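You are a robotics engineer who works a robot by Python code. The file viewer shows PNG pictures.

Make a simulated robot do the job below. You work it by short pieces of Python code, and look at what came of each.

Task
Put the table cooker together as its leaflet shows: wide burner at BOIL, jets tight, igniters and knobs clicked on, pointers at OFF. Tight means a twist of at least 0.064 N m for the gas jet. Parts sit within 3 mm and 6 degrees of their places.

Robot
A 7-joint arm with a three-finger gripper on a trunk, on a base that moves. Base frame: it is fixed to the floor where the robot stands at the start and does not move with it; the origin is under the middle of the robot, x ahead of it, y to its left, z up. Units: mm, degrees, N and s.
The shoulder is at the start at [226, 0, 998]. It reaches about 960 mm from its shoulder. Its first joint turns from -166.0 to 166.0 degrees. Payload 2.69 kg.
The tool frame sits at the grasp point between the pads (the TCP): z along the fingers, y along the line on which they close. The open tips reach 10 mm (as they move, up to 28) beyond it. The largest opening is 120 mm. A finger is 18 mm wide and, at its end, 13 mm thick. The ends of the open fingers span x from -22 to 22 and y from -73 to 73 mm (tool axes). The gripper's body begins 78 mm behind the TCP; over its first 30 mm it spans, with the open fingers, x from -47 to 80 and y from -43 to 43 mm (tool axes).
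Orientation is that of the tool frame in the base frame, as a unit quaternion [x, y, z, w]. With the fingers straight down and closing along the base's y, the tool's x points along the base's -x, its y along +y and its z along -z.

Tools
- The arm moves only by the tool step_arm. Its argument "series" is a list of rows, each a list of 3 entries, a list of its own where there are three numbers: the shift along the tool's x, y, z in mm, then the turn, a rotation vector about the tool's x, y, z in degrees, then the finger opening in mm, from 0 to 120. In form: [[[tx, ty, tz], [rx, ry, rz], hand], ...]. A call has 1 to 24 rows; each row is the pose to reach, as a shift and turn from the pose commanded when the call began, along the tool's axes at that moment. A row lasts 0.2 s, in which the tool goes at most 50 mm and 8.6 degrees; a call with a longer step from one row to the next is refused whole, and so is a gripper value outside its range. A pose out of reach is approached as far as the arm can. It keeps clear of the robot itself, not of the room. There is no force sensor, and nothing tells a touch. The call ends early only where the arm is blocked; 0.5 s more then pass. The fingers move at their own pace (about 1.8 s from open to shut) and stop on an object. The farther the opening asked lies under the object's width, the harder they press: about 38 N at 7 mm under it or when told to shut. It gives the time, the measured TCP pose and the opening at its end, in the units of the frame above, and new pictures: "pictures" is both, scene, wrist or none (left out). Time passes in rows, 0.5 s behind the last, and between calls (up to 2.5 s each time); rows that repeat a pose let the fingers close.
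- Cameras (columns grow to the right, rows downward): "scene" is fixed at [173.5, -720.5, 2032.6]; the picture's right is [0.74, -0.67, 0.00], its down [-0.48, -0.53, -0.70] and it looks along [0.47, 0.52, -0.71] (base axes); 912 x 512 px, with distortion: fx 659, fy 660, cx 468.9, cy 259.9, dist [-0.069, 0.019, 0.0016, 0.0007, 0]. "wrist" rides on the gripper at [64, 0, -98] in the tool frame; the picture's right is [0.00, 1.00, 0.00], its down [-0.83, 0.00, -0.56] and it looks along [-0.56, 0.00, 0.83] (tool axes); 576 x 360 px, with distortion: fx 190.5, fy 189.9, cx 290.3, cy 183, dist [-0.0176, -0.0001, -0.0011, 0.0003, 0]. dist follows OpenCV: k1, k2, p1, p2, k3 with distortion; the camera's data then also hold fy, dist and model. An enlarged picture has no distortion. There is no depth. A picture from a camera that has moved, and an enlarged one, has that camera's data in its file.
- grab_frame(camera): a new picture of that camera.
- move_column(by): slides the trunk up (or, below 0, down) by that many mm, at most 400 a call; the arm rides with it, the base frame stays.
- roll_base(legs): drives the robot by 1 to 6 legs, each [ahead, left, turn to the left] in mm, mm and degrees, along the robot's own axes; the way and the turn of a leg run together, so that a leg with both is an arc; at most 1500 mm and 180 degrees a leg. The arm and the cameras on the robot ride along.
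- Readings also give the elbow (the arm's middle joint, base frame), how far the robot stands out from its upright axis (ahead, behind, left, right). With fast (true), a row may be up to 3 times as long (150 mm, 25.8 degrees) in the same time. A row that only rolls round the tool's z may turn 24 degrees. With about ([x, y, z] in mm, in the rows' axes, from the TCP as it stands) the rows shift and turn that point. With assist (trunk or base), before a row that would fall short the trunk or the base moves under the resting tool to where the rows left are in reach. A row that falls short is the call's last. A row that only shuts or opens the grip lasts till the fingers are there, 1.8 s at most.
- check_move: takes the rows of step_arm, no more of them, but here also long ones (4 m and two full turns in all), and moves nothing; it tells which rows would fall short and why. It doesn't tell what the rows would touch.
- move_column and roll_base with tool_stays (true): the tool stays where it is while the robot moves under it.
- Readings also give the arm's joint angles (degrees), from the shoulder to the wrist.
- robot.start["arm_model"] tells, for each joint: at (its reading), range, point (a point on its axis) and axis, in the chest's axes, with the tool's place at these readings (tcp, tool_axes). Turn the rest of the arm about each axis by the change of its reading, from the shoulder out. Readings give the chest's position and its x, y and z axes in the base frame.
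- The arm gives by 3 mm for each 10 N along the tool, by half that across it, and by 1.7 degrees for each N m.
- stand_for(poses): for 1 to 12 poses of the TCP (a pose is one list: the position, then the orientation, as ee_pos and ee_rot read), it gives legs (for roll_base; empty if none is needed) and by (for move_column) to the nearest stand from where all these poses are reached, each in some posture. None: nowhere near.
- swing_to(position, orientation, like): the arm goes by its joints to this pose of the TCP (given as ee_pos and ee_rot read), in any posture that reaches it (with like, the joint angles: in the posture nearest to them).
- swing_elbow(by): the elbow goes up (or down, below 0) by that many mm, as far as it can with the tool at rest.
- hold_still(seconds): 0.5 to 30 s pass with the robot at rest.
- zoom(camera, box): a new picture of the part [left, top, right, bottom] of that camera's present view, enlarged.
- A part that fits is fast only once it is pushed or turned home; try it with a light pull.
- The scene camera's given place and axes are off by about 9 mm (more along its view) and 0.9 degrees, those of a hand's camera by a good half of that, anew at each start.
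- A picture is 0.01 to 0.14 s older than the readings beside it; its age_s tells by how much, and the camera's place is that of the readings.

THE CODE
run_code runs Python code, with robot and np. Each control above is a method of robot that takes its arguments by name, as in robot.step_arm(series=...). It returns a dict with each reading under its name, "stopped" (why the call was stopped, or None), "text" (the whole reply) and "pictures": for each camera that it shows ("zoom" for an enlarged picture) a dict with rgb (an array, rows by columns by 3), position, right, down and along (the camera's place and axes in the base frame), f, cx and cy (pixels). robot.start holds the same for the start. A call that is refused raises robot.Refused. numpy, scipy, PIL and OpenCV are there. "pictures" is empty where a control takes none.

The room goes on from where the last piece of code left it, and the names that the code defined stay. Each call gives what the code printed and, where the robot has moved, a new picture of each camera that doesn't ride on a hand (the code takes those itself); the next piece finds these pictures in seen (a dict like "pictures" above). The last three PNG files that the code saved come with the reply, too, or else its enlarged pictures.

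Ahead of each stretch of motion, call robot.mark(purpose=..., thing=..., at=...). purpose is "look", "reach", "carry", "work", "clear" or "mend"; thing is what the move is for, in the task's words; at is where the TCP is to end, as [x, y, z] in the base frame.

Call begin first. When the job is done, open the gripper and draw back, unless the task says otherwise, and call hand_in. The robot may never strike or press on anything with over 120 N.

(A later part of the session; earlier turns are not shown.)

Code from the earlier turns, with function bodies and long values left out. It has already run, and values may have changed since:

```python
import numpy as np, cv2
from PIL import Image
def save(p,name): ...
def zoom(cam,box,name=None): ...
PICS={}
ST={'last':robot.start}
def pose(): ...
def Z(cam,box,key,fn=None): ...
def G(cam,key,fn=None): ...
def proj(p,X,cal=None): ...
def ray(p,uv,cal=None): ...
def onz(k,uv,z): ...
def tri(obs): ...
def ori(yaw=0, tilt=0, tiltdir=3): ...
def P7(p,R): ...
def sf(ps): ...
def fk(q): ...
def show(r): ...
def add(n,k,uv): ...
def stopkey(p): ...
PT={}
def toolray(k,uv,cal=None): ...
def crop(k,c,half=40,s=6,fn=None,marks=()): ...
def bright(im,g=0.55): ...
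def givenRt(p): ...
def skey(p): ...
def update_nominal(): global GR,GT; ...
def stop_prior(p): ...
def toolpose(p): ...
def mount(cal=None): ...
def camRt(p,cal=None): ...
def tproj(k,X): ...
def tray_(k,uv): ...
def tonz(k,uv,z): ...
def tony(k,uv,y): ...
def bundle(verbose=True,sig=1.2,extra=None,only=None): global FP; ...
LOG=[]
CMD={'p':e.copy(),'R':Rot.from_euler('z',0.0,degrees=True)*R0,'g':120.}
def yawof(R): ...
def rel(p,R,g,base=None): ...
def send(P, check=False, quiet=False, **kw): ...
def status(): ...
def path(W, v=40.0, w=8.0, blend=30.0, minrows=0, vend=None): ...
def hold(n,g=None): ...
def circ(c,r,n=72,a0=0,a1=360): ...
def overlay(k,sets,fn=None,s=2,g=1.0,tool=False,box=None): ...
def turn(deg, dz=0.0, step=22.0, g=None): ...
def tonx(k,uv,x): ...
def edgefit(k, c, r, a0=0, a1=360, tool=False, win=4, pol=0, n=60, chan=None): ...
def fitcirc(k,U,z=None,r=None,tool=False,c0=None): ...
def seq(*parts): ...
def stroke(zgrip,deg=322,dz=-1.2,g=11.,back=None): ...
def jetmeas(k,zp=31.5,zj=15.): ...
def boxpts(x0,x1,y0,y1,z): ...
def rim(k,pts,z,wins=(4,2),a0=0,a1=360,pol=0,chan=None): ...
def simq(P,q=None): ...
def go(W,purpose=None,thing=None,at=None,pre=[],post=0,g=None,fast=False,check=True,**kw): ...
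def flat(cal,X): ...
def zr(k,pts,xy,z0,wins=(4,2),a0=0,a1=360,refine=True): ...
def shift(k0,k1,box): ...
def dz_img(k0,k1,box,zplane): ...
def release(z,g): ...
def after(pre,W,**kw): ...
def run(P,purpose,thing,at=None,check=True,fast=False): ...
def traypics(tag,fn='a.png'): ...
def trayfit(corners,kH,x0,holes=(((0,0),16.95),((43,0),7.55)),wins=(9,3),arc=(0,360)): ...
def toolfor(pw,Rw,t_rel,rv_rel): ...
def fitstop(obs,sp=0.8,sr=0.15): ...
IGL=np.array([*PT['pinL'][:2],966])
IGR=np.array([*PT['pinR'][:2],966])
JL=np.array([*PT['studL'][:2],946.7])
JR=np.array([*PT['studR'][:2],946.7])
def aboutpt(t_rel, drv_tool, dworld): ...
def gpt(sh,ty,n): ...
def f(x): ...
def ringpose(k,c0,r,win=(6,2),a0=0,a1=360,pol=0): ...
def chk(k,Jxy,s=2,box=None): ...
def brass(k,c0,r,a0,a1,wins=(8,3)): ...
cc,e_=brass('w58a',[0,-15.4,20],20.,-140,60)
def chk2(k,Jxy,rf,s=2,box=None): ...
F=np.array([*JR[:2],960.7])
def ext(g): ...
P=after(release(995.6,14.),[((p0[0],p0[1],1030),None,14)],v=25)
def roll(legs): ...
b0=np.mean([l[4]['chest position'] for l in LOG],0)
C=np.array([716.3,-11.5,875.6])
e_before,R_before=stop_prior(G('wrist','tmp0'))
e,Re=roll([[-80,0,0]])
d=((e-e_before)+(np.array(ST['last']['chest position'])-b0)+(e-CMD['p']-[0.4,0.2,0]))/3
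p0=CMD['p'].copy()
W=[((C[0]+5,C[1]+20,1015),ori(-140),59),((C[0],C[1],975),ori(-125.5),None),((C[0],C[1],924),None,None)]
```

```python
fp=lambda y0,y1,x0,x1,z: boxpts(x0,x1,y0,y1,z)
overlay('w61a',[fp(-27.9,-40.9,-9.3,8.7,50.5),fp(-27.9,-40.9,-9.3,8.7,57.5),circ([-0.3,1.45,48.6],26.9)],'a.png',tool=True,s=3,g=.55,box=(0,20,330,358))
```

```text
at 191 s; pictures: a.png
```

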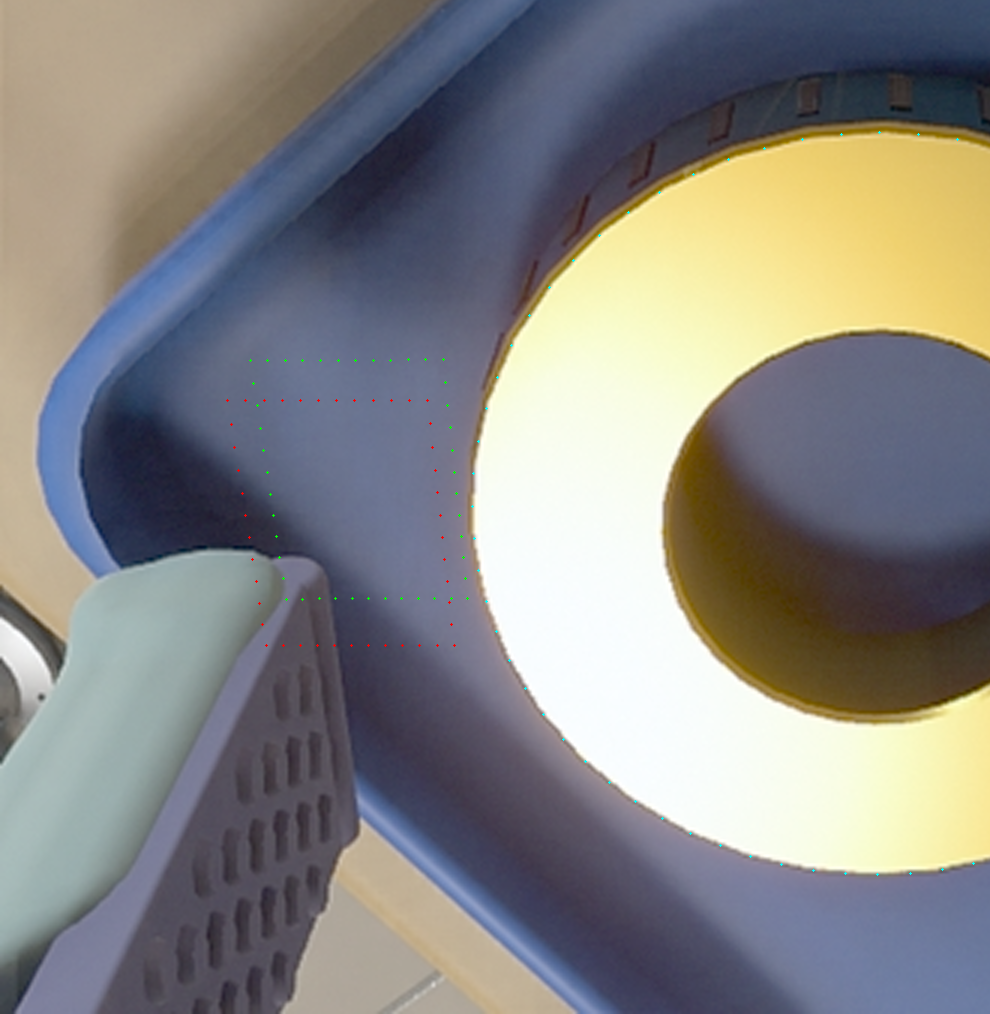

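```python
p=CMD['p']+CMD['R'].apply([-0.3,1.4,30.1])
go([(CMD['p']+CMD['R'].apply([-0.3,1.4,8]),None,None),(p,None,59)],v=12,blend=2,post=2,g=49,check=False)
Z('wrist',[212,110,368,215],'w62a'); cc,e_=brass('w62a',[0,0.2,18.5],26.9,-70,70); print(ST['last']['grip_width'],cc,e_)
S=PT['studL']; p0=CMD['p'].copy()
if 51<ST['last']['grip_width']<55:
    W=[((p0[0],p0[1],1030),None,None),((760,200,1040),ori(-155),None),((S[0]-6,S[1]-12,1040),ori(-177.2),None),((S[0]-0.3,S[1]-0.6,1019),None,None)]
    go(W,'carry','wide burner crown',[S[0],S[1],991],v=44,blend=12)
    G('wrist','w63'); Z('wrist',[222,100,358,215],'w63a','b.png'); Z('wrist',[242,110,338,170],'w63b'); Z('wrist',[242,50,338,110],'w63c');print(brass('w63a',cc,26.9,0,360))
    Image.fromarray(np.hstack([chk2('w63b',JL,29),chk2('w63c',JL,29,box=(150,0,430,358))])).save('a.png')
```

```text
t 192.5 cmd [717.27 -12.56 893.9 ] yaw -125.5 err [ 0.73  0.96 -0.7 ] [ 0.1   0.05 -0.34] grip 53.1 q [72.1, 100.2, -66.0, 142.0, -64.7, 96.0, 19.2] elbow [584.9, -341.9, 1077.3] chest [345.5, -20.6, 998.7]
53.1 [-0.15 -0.19 20.71] 0.16935851166609517
t 195.9 cmd [ 836.98  382.82 1019.  ] yaw -177.2 err [1.72 0.68 0.  ] [-0.23 -0.01 -0.05] grip 53.1 q [-5.0, 115.4, -82.6, 74.2, -67.0, 103.4, 80.7] elbow [769.2, 38.8, 1156.7] chest [346.0, -18.9, 999.2]
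(array([ 0.88, -0.19, 17.76]), np.float64(0.10670968070666831))
at 196 s; pictures: scene, b.png, a.png
```

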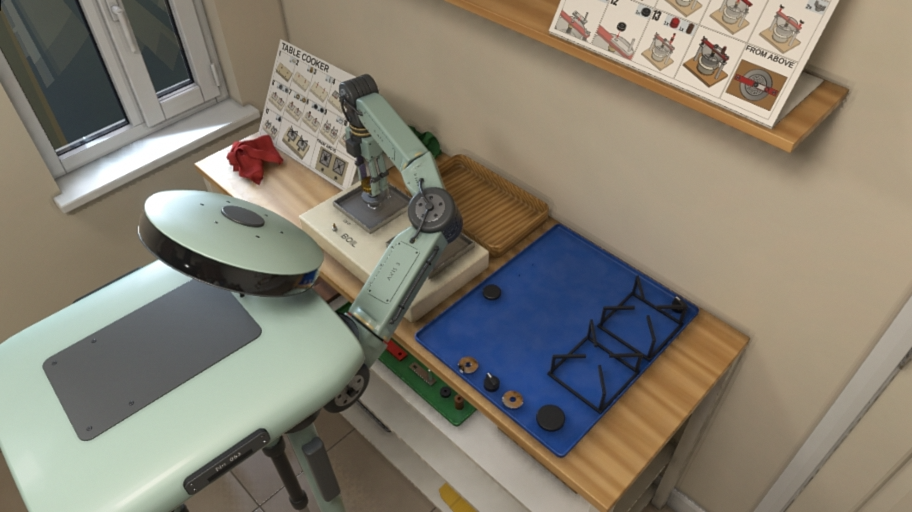

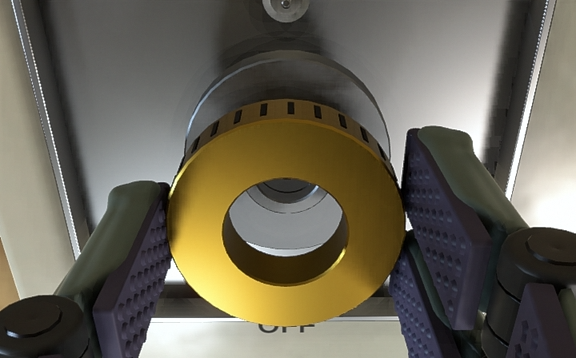

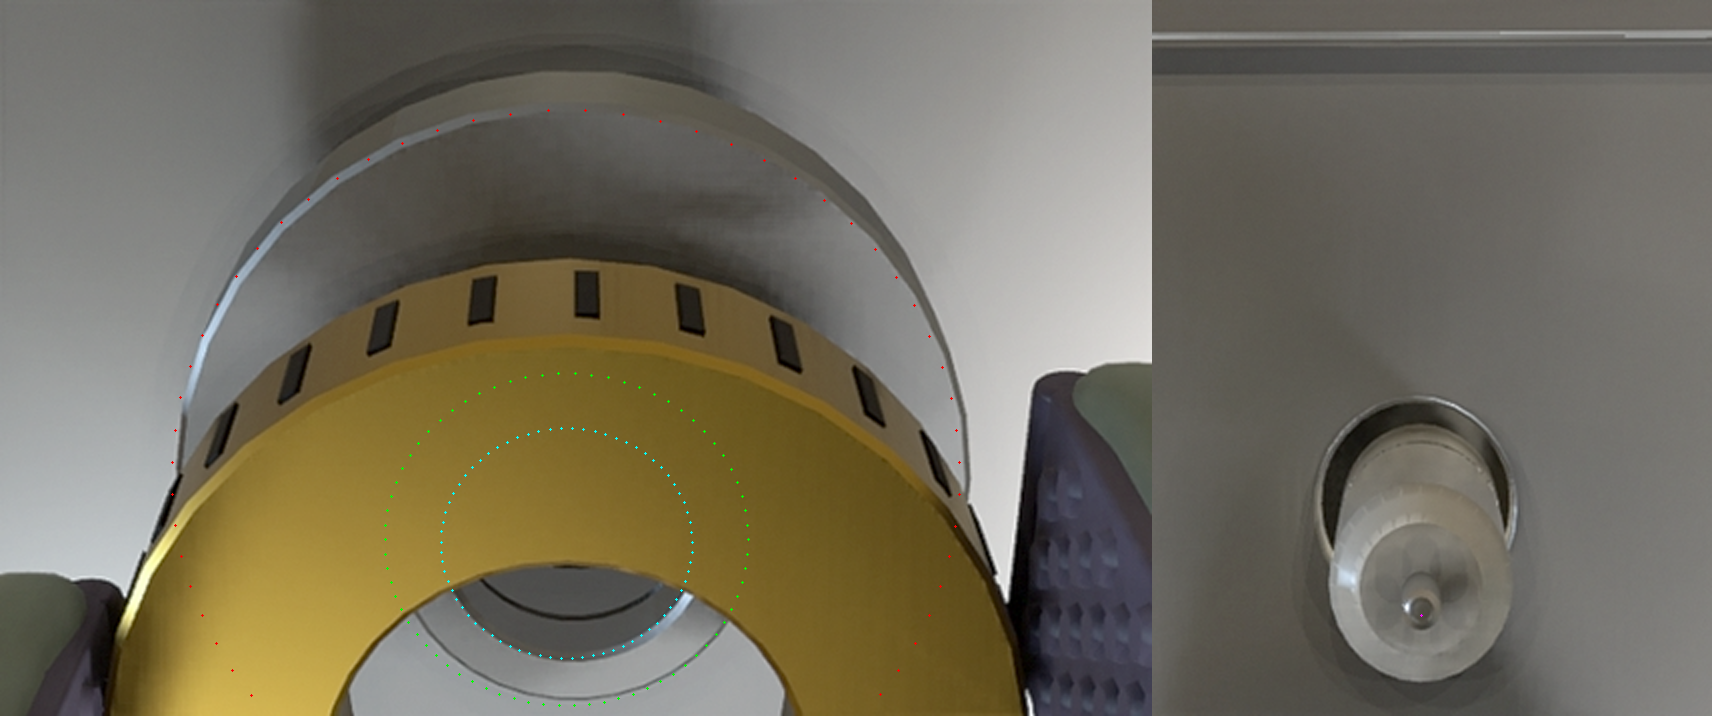

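```python
e,Re=toolpose(PICS['w63b']); F=np.array([*JL[:2],967.]); f0=Re.inv().apply(F-e); print('pred',f0,proj(PICS['w63c'],IGL))
uv=proj(PICS['w63b'],F)+[3.3,-3.2]; f1=tonz('w63b',uv,f0[2]); print('boss',f1, 'ign',tonz('w63c',(284.5,304.5),f0[2]+1),Re.inv().apply(IGL-e))
U=edgefit('w63a',[0.45,-0.19,18.5],26.9,tool=True,win=4,n=120,chan=(1,.5,-1),pol=-1); print(fitcirc('w63a',U,z=18.5,tool=True))
overlay('w63a',[circ([0.45,-0.19,18.5],26.9),circ([0.45,-0.19,18.5],13.75),circ([0.45,-0.19,30.5],26.9),circ([0.45,-0.19,30.5],13.6),circ(f1,12.9)],'a.png',tool=True,s=3,g=.7,box=(150,40,430,340))
```

```text
pred [-0.56 -0.13 51.93] [284.14 307.27]
boss [-0.06  0.34 51.93] ign [42.94  0.15 52.93] [42.62  0.1  52.93]
(array([ 0.43, -0.17, 18.5 ]), np.float64(27.074705730188402), np.float64(0.11286710986512993))
at 196 s; pictures: a.png
```

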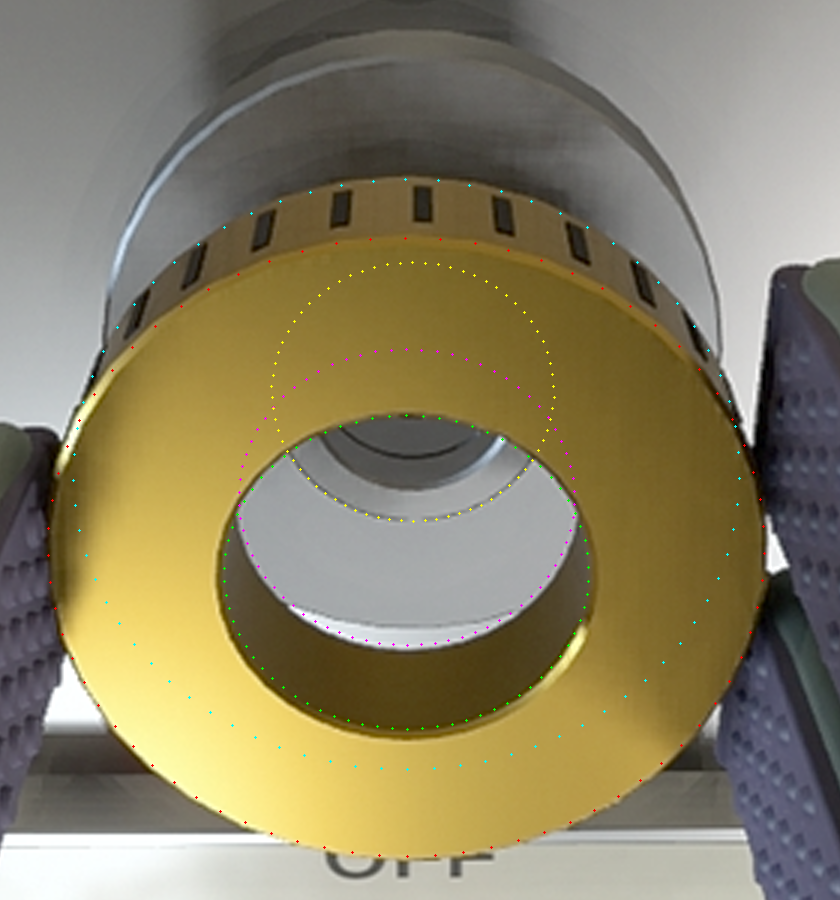

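```python
p=CMD['p']+CMD['R'].apply([-0.35,0.5,0]); zs=CMD['p'][2]-(51.93+6.2-30.5)-0.6
go([((p[0],p[1],1012),None,None),((p[0],p[1],zs),None,None)],v=7,blend=2,check=False)
Z('wrist',[222,100,358,215],'w64a','a.png'); print(toolpose(PICS['w64a'])[0]-CMD['p'])
Z('scene',[505,390,595,445],'s26','b.png'); Z('scene',[460,270,520,315],'s27','c.png')
```

```text
t 197.3 cmd [836.65 382.3  990.77] yaw -177.2 err [ 1.35 -0.3   3.83] [ 0.35 -0.11 -0.28] grip 53.1 q [-3.5, 113.8, -83.2, 77.5, -68.0, 100.7, 81.9] elbow [770.7, 34.3, 1149.9] chest [345.6, -19.2, 999.5]
[1.32 0.16 3.95]
at 197 s; pictures: scene, a.png, b.png, c.png
```

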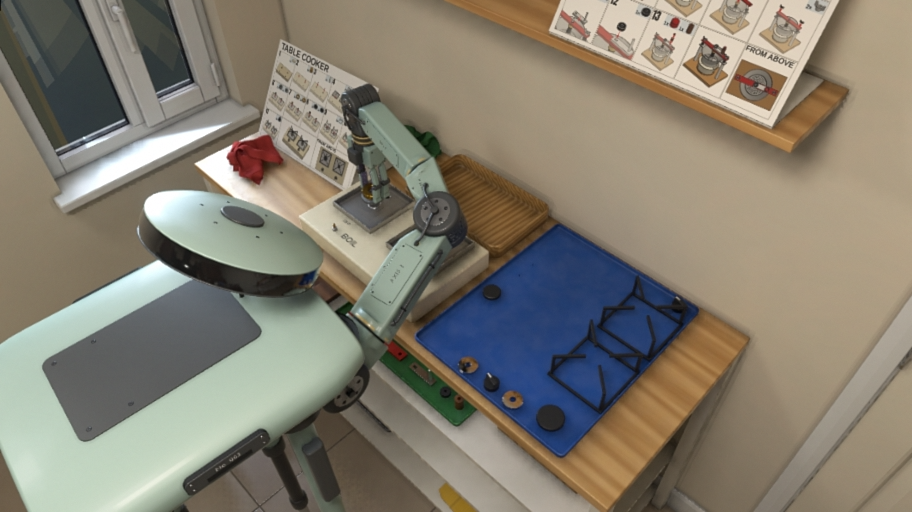

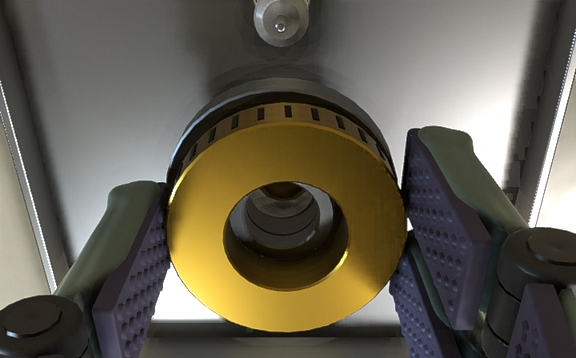

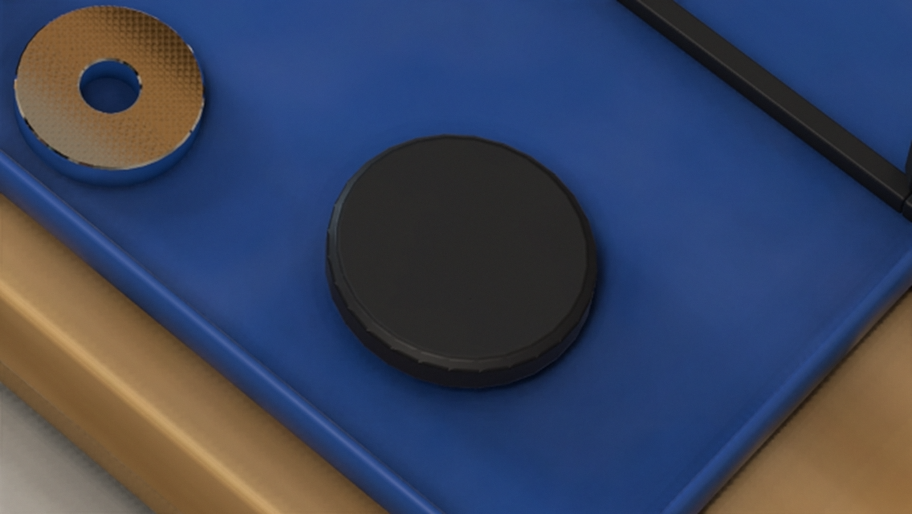

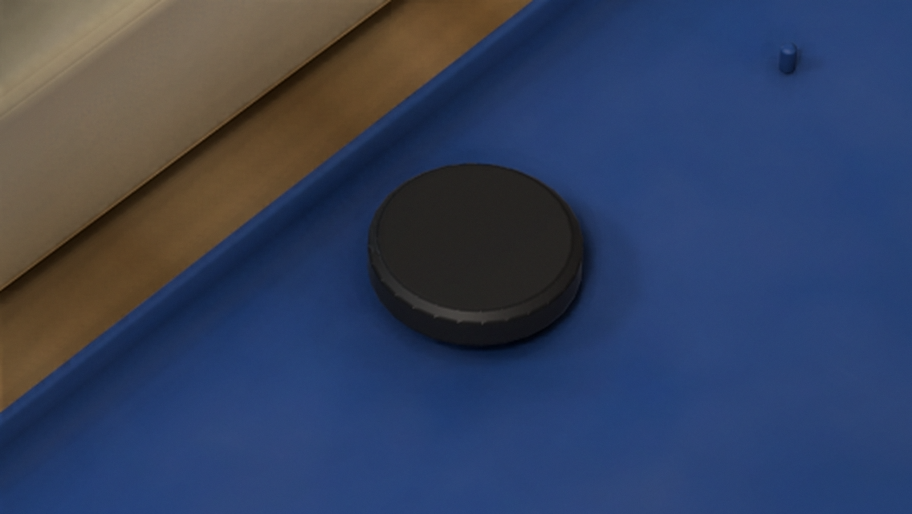

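```python
Z('wrist',[242,140,338,200],'w64d'); Z('wrist',[242,105,338,165],'w64b'); Z('wrist',[242,70,338,130],'w64c'); Z('scene',[350,175,405,220],'s28','b.png')
e,Re=toolpose(PICS['w64a']); f0=Re.inv().apply(F-e); print('pred boss',f0)
c1,e_=brass('w64a',[0,-0.19,17],26.9,0,360); print('crown',c1,e_)
a=overlay('w64d',[circ(c1,13.75),circ(c1+[0,0,12],13.6),circ(f0,12.9),circ(f0,9)],tool=True,s=3,g=.55,box=(170,60,400,320))
b=overlay('w64b',[circ(c1,26.9),circ(c1+[0,0,12],26.9),circ(f0+[0,0,6.2],29)],tool=True,s=3,g=.55,box=(100,50,470,310))
Image.fromarray(np.hstack([a,b])).save('a.png')
```

```text
pred boss [-0.74 -0.83 27.72]
crown [ 0.78 -0.01 15.83] 0.22028431773541612
at 197 s; pictures: b.png, a.png
```

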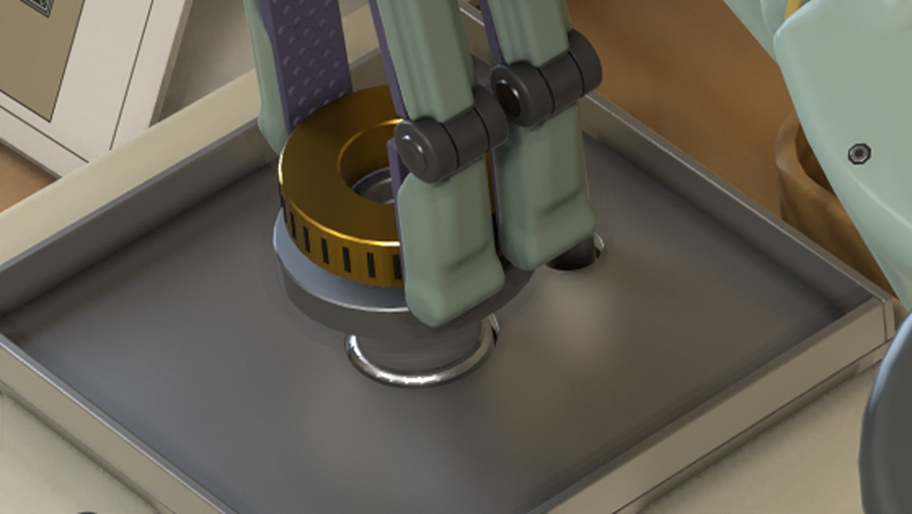

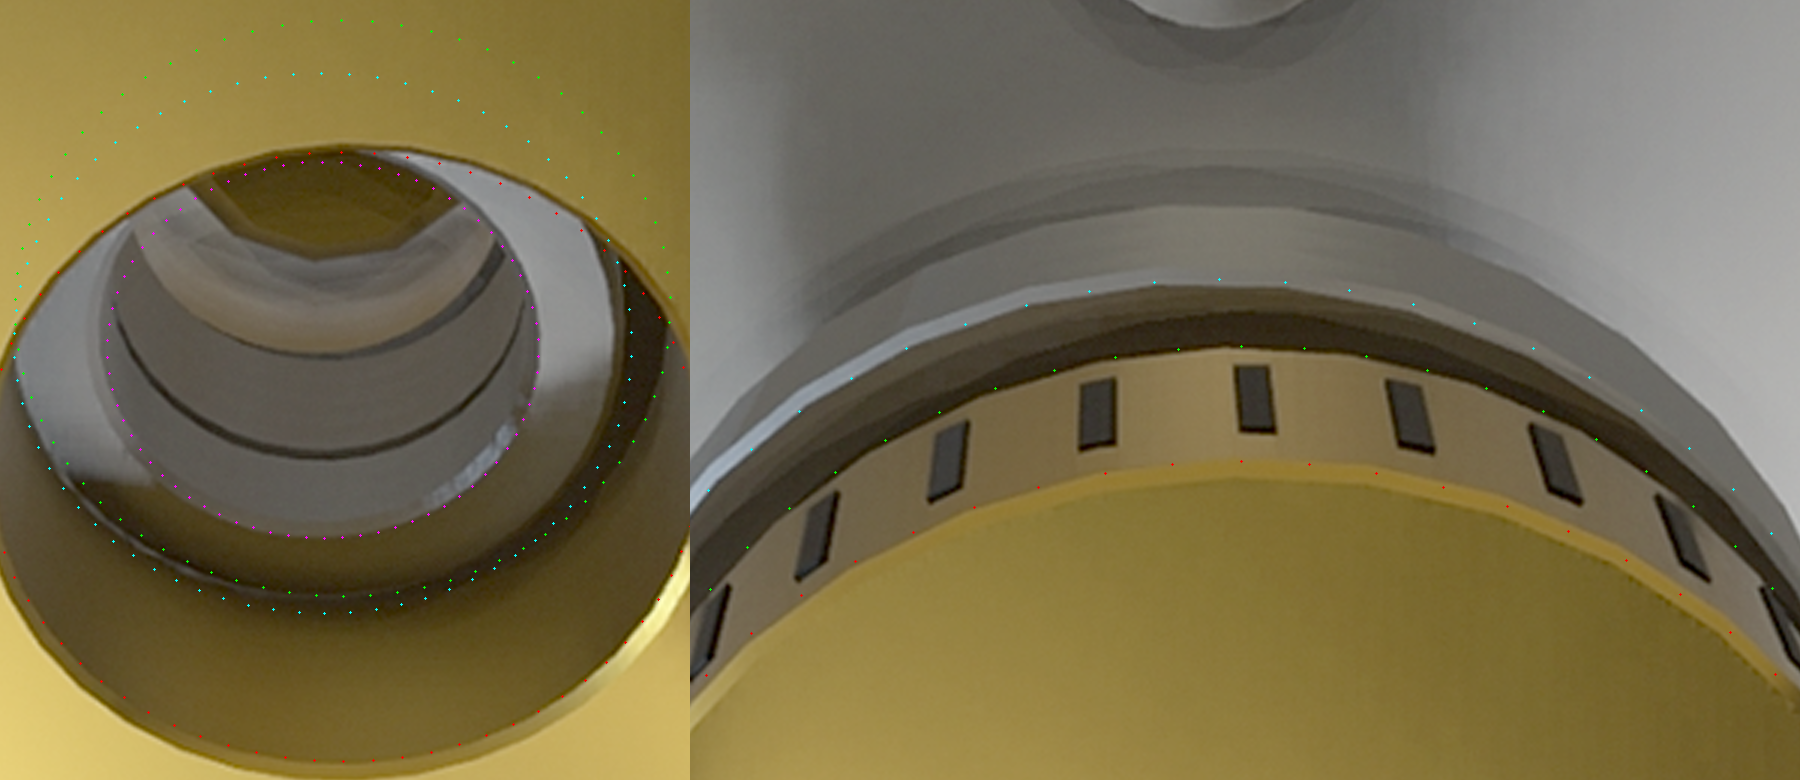

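```python
robot.mark(purpose='mend',thing='wide burner crown',at=[float(CMD['p'][0]),float(CMD['p'][1]+1),989.5])
p0=CMD['p'].copy(); p=p0+CMD['R'].apply([0.0,-1.0,0])
send([(np.array([p0[0],p0[1],996.]),CMD['R'],49.),(np.array([p[0],p[1],996.2]),CMD['R'],49.)])
Z('wrist',[242,140,338,200],'w65d'); Z('wrist',[222,100,358,215],'w65a'); print(brass('w65a',c1,26.9,0,360))
Image.fromarray(np.hstack([overlay(k,[],s=3,g=.55,box=(150,60,420,340)) for k in ('w64d','w65d')])).save('a.png')
```

```text
t 197.9 cmd [836.6 383.3 996.2] yaw -177.2 err [ 0.4 -1.7 -0.5] [-0.23 -0.01  0.06] grip 52.9 q [-3.9, 113.9, -83.4, 77.1, -67.8, 101.3, 81.7] elbow [771.6, 35.3, 1149.2] chest [346.0, -18.8, 999.0]
(array([ 0.62, -0.03, 15.9 ]), np.float64(0.23763647182316205))
at 198 s; pictures: scene, a.png
```

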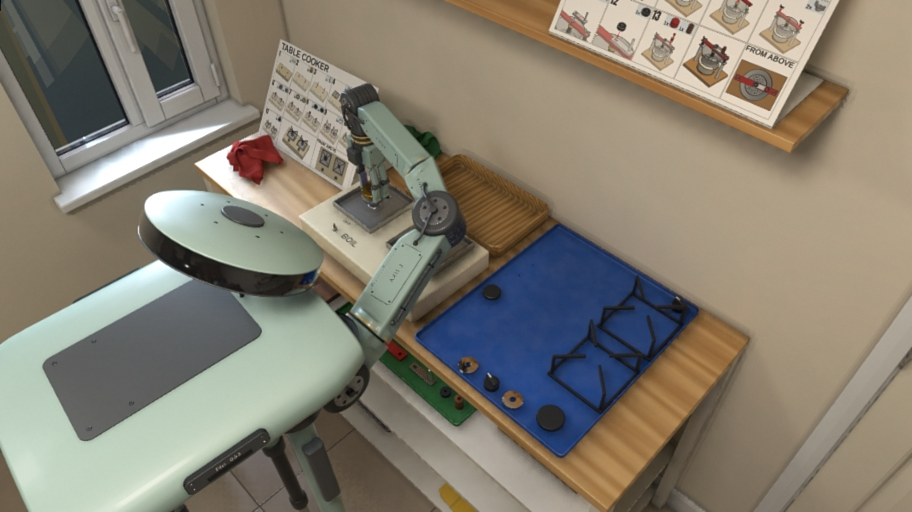

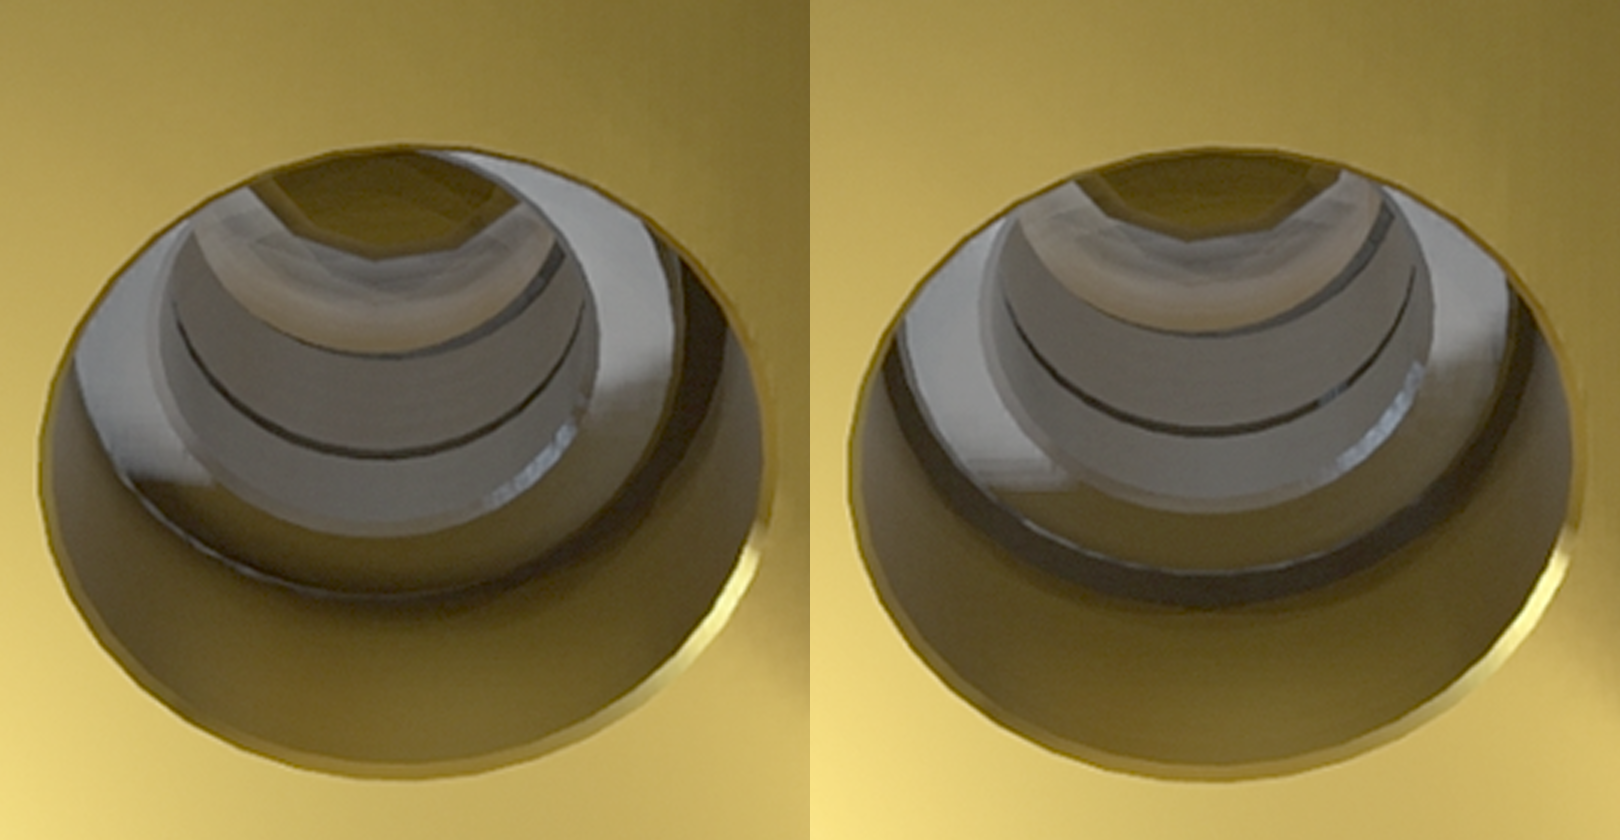

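```python
send([(np.array([p[0],p[1],z]),CMD['R'],49.) for z in (994,991.5,989.3,988.2)])
Z('wrist',[242,140,338,200],'w66d'); Z('wrist',[222,100,358,215],'w66a'); Z('scene',[350,175,405,220],'s29','b.png'); print(toolpose(PICS['w66a'])[0]-CMD['p'])
Image.fromarray(np.hstack([bright(PICS[k]['rgb'],.7) for k in ('w66a','w66d')])).save('a.png')
```

```text
t 199.0 cmd [836.6 383.3 988.2] yaw -177.2 err [1.9 0.5 1.5] [-0.23 -0.12  0.06] grip 52.9 q [-3.9, 113.5, -83.8, 77.5, -68.2, 100.7, 81.9] elbow [770.2, 34.8, 1147.7] chest [345.7, -19.0, 999.3]
[1.37 0.3  1.57]
at 199 s; pictures: scene, b.png, a.png
```

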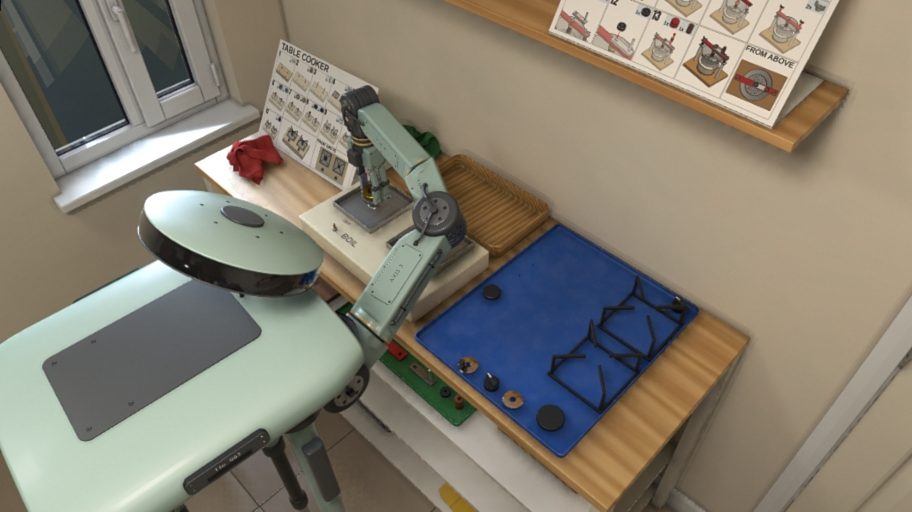

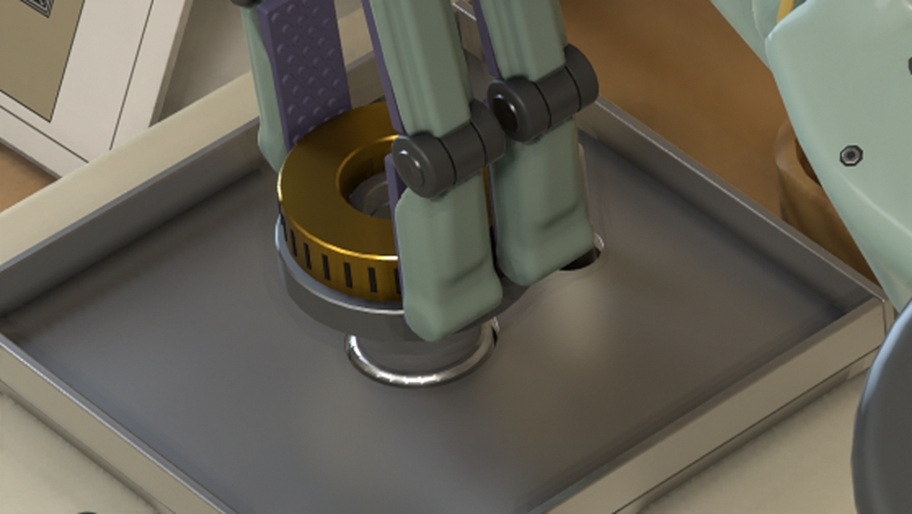

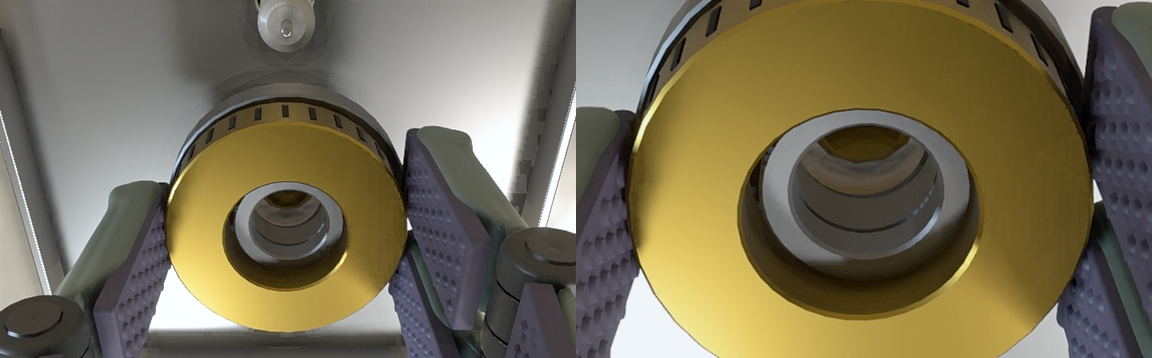

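```python
cW,r,uv=rim('s26',[(336,245),(462,138),(587,250),(470,359)],877.3); cS,r,uv=rim('s27',[(377,236),(474,165),(572,237),(478,310)],877.3)
C=PT['capS']; p0=CMD['p'].copy()
P=after(release(989.5,61.),[((p0[0],p0[1],1030),None,61),((C[0]-3,C[1]+50,1025),ori(-137),50),((C[0],C[1],975),ori(-132),None),((C[0],C[1],925),None,None)],v=46,w=8.3,blend=14)
print(len(P),simq(P)[-1]); run(P,'reach','small burner cap',[C[0],C[1],898])
Z('wrist',[222,110,358,195],'w67a'); Z('scene',[340,170,480,275],'s30','b.png')
e,Re=toolpose(PICS['w67a']); st=Re.inv().apply(C-e); print(st)
overlay('w67a',[circ(st,20),circ(st+[0,0,2],22),circ(st+[0,0,8],22)],'a.png',tool=True,s=3,g=.5,box=(140,40,440,330))
```

```text
s26 [ 745.85 -316.68  877.3 ] r 26.93 res 0.16 [460.18 245.69]
s27 [888.73   3.78 877.3 ] r 20.01 res 0.17 [472.97 236.08]
15 [  51.65   95.    -69.03  110.05  -77.63  107.78   13.2   693.03 -279.46 1043.25]
t 202.6 cmd [887.33   2.24 925.  ] yaw -132.0 err [-0.43 -1.84 -0.5 ] [ 0.1   0.05 -0.35] grip 50.4 q [54.8, 103.3, -74.8, 110.5, -72.0, 98.9, 11.2] elbow [676.7, -281.8, 1090.6] chest [347.0, -19.8, 1000.2]
[ 0.97 -0.48 47.11]
at 203 s; pictures: scene, b.png, a.png
```

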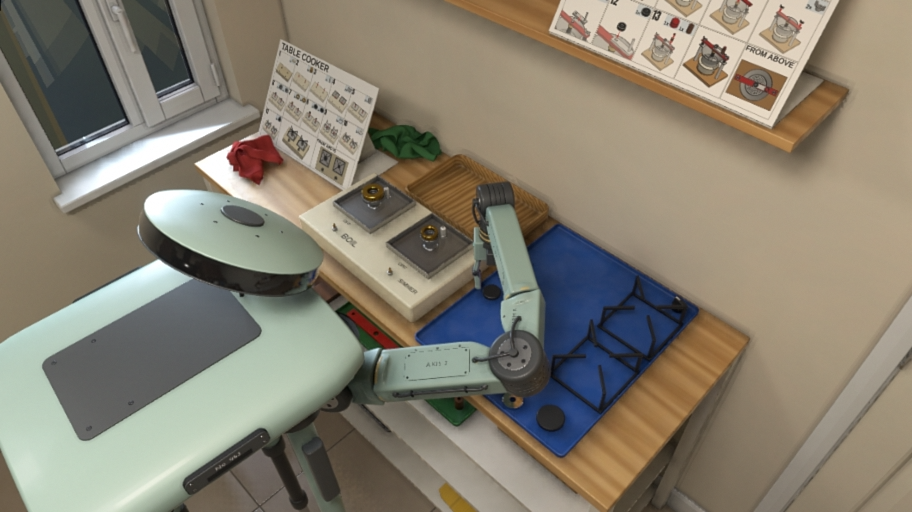

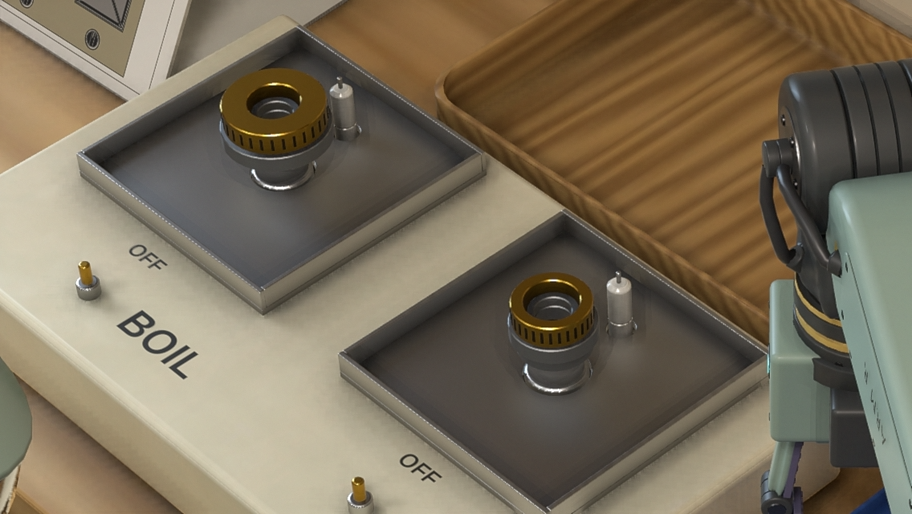

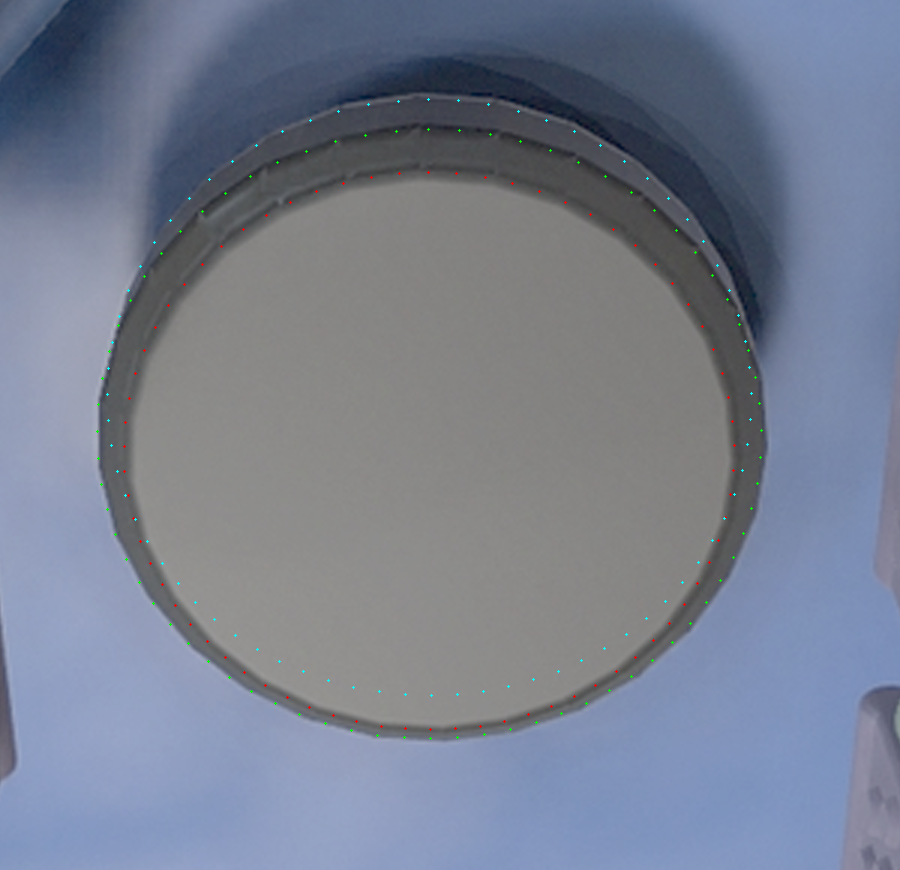

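```python
p=CMD['p']+CMD['R'].apply([1.1,-0.55,27.4])
go([(CMD['p']+CMD['R'].apply([1.1,-0.55,8]),None,None),(p,None,50)],v=12,blend=2,post=2,g=39,check=False)
print(ST['last']['grip_width'])
S=PT['studR']; p0=CMD['p'].copy()
if 41<ST['last']['grip_width']<45:
    W=[((p0[0],p0[1],1035),None,None),((S[0]+3,S[1]-20,1042),ori(-177.2),None),((S[0]-0.8,S[1]-0.3,1022),None,None)]
    go(W,'carry','small burner cap',[S[0],S[1],1001],v=42,blend=12)
    Z('wrist',[222,105,358,215],'w68a'); Z('wrist',[242,115,338,175],'w68b'); Z('wrist',[242,60,338,120],'w68c')
    cc=np.array([0,0.2,19.7]); e,Re=toolpose(PICS['w68a']); CR=np.array([*JR[:2],972.7]); f0=Re.inv().apply(CR-e); print(f0,proj(PICS['w68c'],IGR))
    a=overlay('w68a',[circ(cc,20),circ(cc+[0,0,2],22),circ(cc+[0,0,9],22)],tool=True,s=3,g=.5,box=(160,40,420,330))
    b=overlay('w68b',[circ(f0,20),circ(f0,13.75),circ(f0+[0,0,12],22)],tool=True,s=3,g=.6,box=(110,0,470,290))
    Image.fromarray(np.hstack([a,b])).save('a.png'); save(PICS['w68c'],'b.png')
```

```text
t 204.6 cmd [887.65   3.43 897.6 ] yaw -132.0 err [-0.15 -0.33 -0.7 ] [ 0.26 -0.01 -0.35] grip 43.3 q [54.8, 101.5, -77.5, 112.1, -74.5, 96.8, 11.7] elbow [675.6, -285.6, 1080.3] chest [347.0, -19.8, 1000.2]
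43.3
t 207.4 cmd [ 846.68  172.94 1022.  ] yaw -177.2 err [1.82 1.46 0.9 ] [0.23 0.12 0.18] grip 43.3 q [31.3, 115.1, -70.6, 100.5, -61.0, 102.4, 73.8] elbow [738.0, -160.4, 1161.3] chest [347.5, -19.8, 999.0]
[-0.69  1.11 50.21] [293.16 242.26]
at 207 s; pictures: scene, a.png, b.png
```

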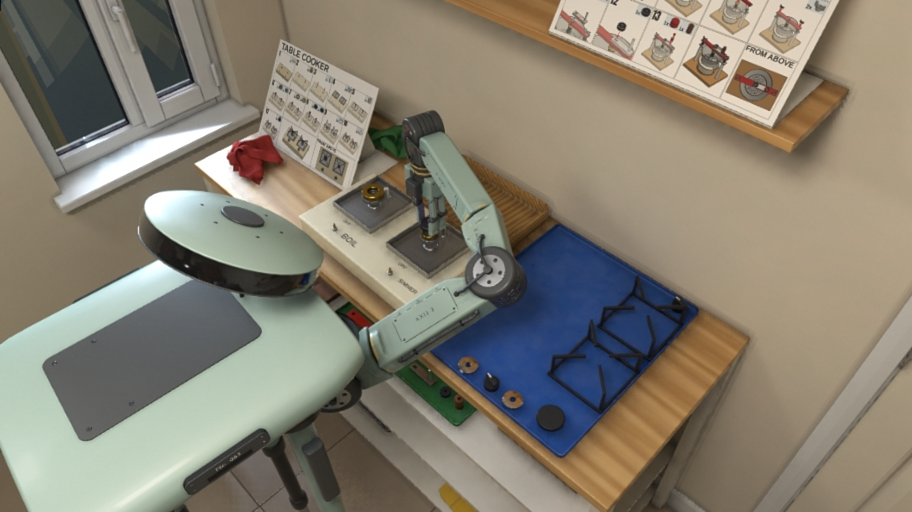

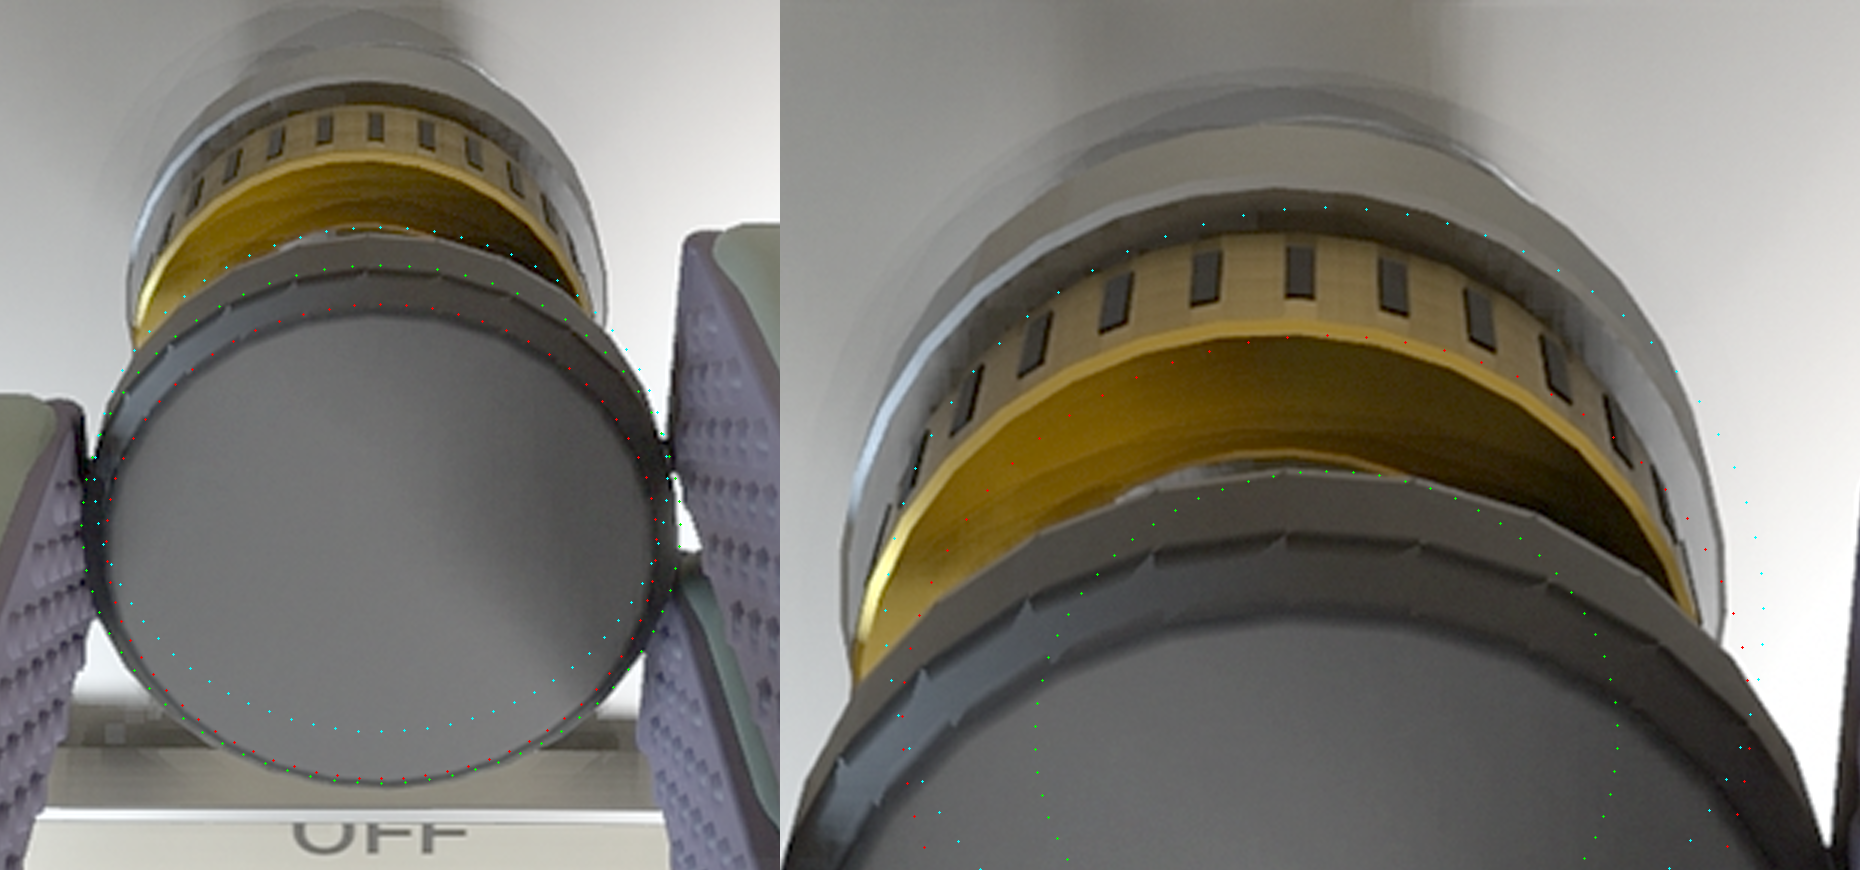

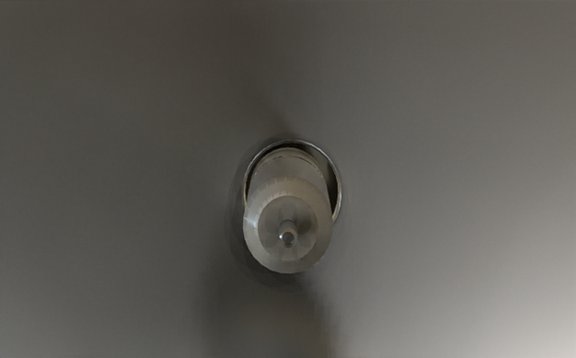

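```python
def silh(k,pts,z,r=None): return fitcirc(k,np.array(pts,float),z=z,r=r,tool=True)
ig=tonz('w68c',(288,240),f0[2]+6.7); ax=ig-[43.25,0,6.7]; print('ign',ig,'axis',ax)
U=edgefit('w68b',f0+[0.6,-2.2,0],19.5,-62,62,tool=True,win=3,n=80); print('crown',fitcirc('w68b',U,z=f0[2],tool=True),fitcirc('w68b',U,z=f0[2],r=19.5,tool=True))
print('crown outer',silh('w68b',np.array([(858,640),(900,530),(1000,410),(1120,345),(1280,320),(1440,345),(1590,440),(1665,540),(1697,620)])/3+[110-260,0],f0[2]+0.5))
print('flange',silh('w68b',np.array([(840,560),(865,440),(960,290),(1100,215),(1280,185)  ,(1720,560)])/3+[110-260,0],f0[2]+12.5))
U=edgefit('w68a',[-0.2,0.2,19.7],19.8,tool=True,win=4,n=120,pol=-1); print('cap',fitcirc('w68a',U,z=19.7,tool=True))
U=edgefit('w67a',[1.1,-0.35,47.1],19.8,tool=True,win=4,n=120,pol=-1); print('cap on mat',fitcirc('w67a',U,z=47.1,tool=True))
```

```text
ign [42.82  0.59 56.91] axis [-0.43  0.59 50.21]
crown (array([-0.43, -1.15, 50.21]), np.float64(19.794010210073893), np.float64(0.026106887775776855)) (array([-0.09, -1.15, 50.21]), 19.5, np.float64(0.05586900748356527))
crown outer (array([-0.33, -0.99, 50.71]), np.float64(20.228526516739034), np.float64(0.0238687124992758))
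flange (array([ 0.15, -1.15, 62.71]), np.float64(22.195410994976918), np.float64(0.11706712209541159))
cap (array([-0.55,  0.13, 19.7 ]), np.float64(19.605897217320408), np.float64(0.06760090186589274))
cap on mat (array([ 0.88, -0.35, 47.1 ]), np.float64(19.598022471200895), np.float64(0.05050400372191177))
at 207 s; pictures: none, as the robot has not moved
```

```python
p=CMD['p']+CMD['R'].apply([0.15,-1.25,0]); z1=CMD['p'][2]-14.5
send([(np.array([p[0],p[1],z]),CMD['R'],39.) for z in (1018,1012,z1)])
Z('wrist',[242,115,338,175],'w69b'); Z('wrist',[242,60,338,120],'w69c')
Image.fromarray(np.hstack([overlay('w69b',[circ([-0.55,0.13,35.7],20),circ([-0.55,0.13,47.7],22)],tool=True,s=3,g=.6,box=(110,0,470,290)),overlay('w69c',[np.array([42.67,1.84,42.4])],tool=True,s=3,box=(220,68,380,358))])).save('a.png')
```

```text
t 208.5 cmd [ 846.77  174.19 1007.5 ] yaw -177.2 err [-0.57 -0.19 -1.9 ] [ 0.34  0.12 -0.28] grip 43.3 q [31.7, 114.2, -71.7, 102.2, -61.8, 100.9, 74.7] elbow [737.3, -164.4, 1156.9] chest [347.6, -19.9, 999.1]
at 208 s; pictures: scene, a.png
```

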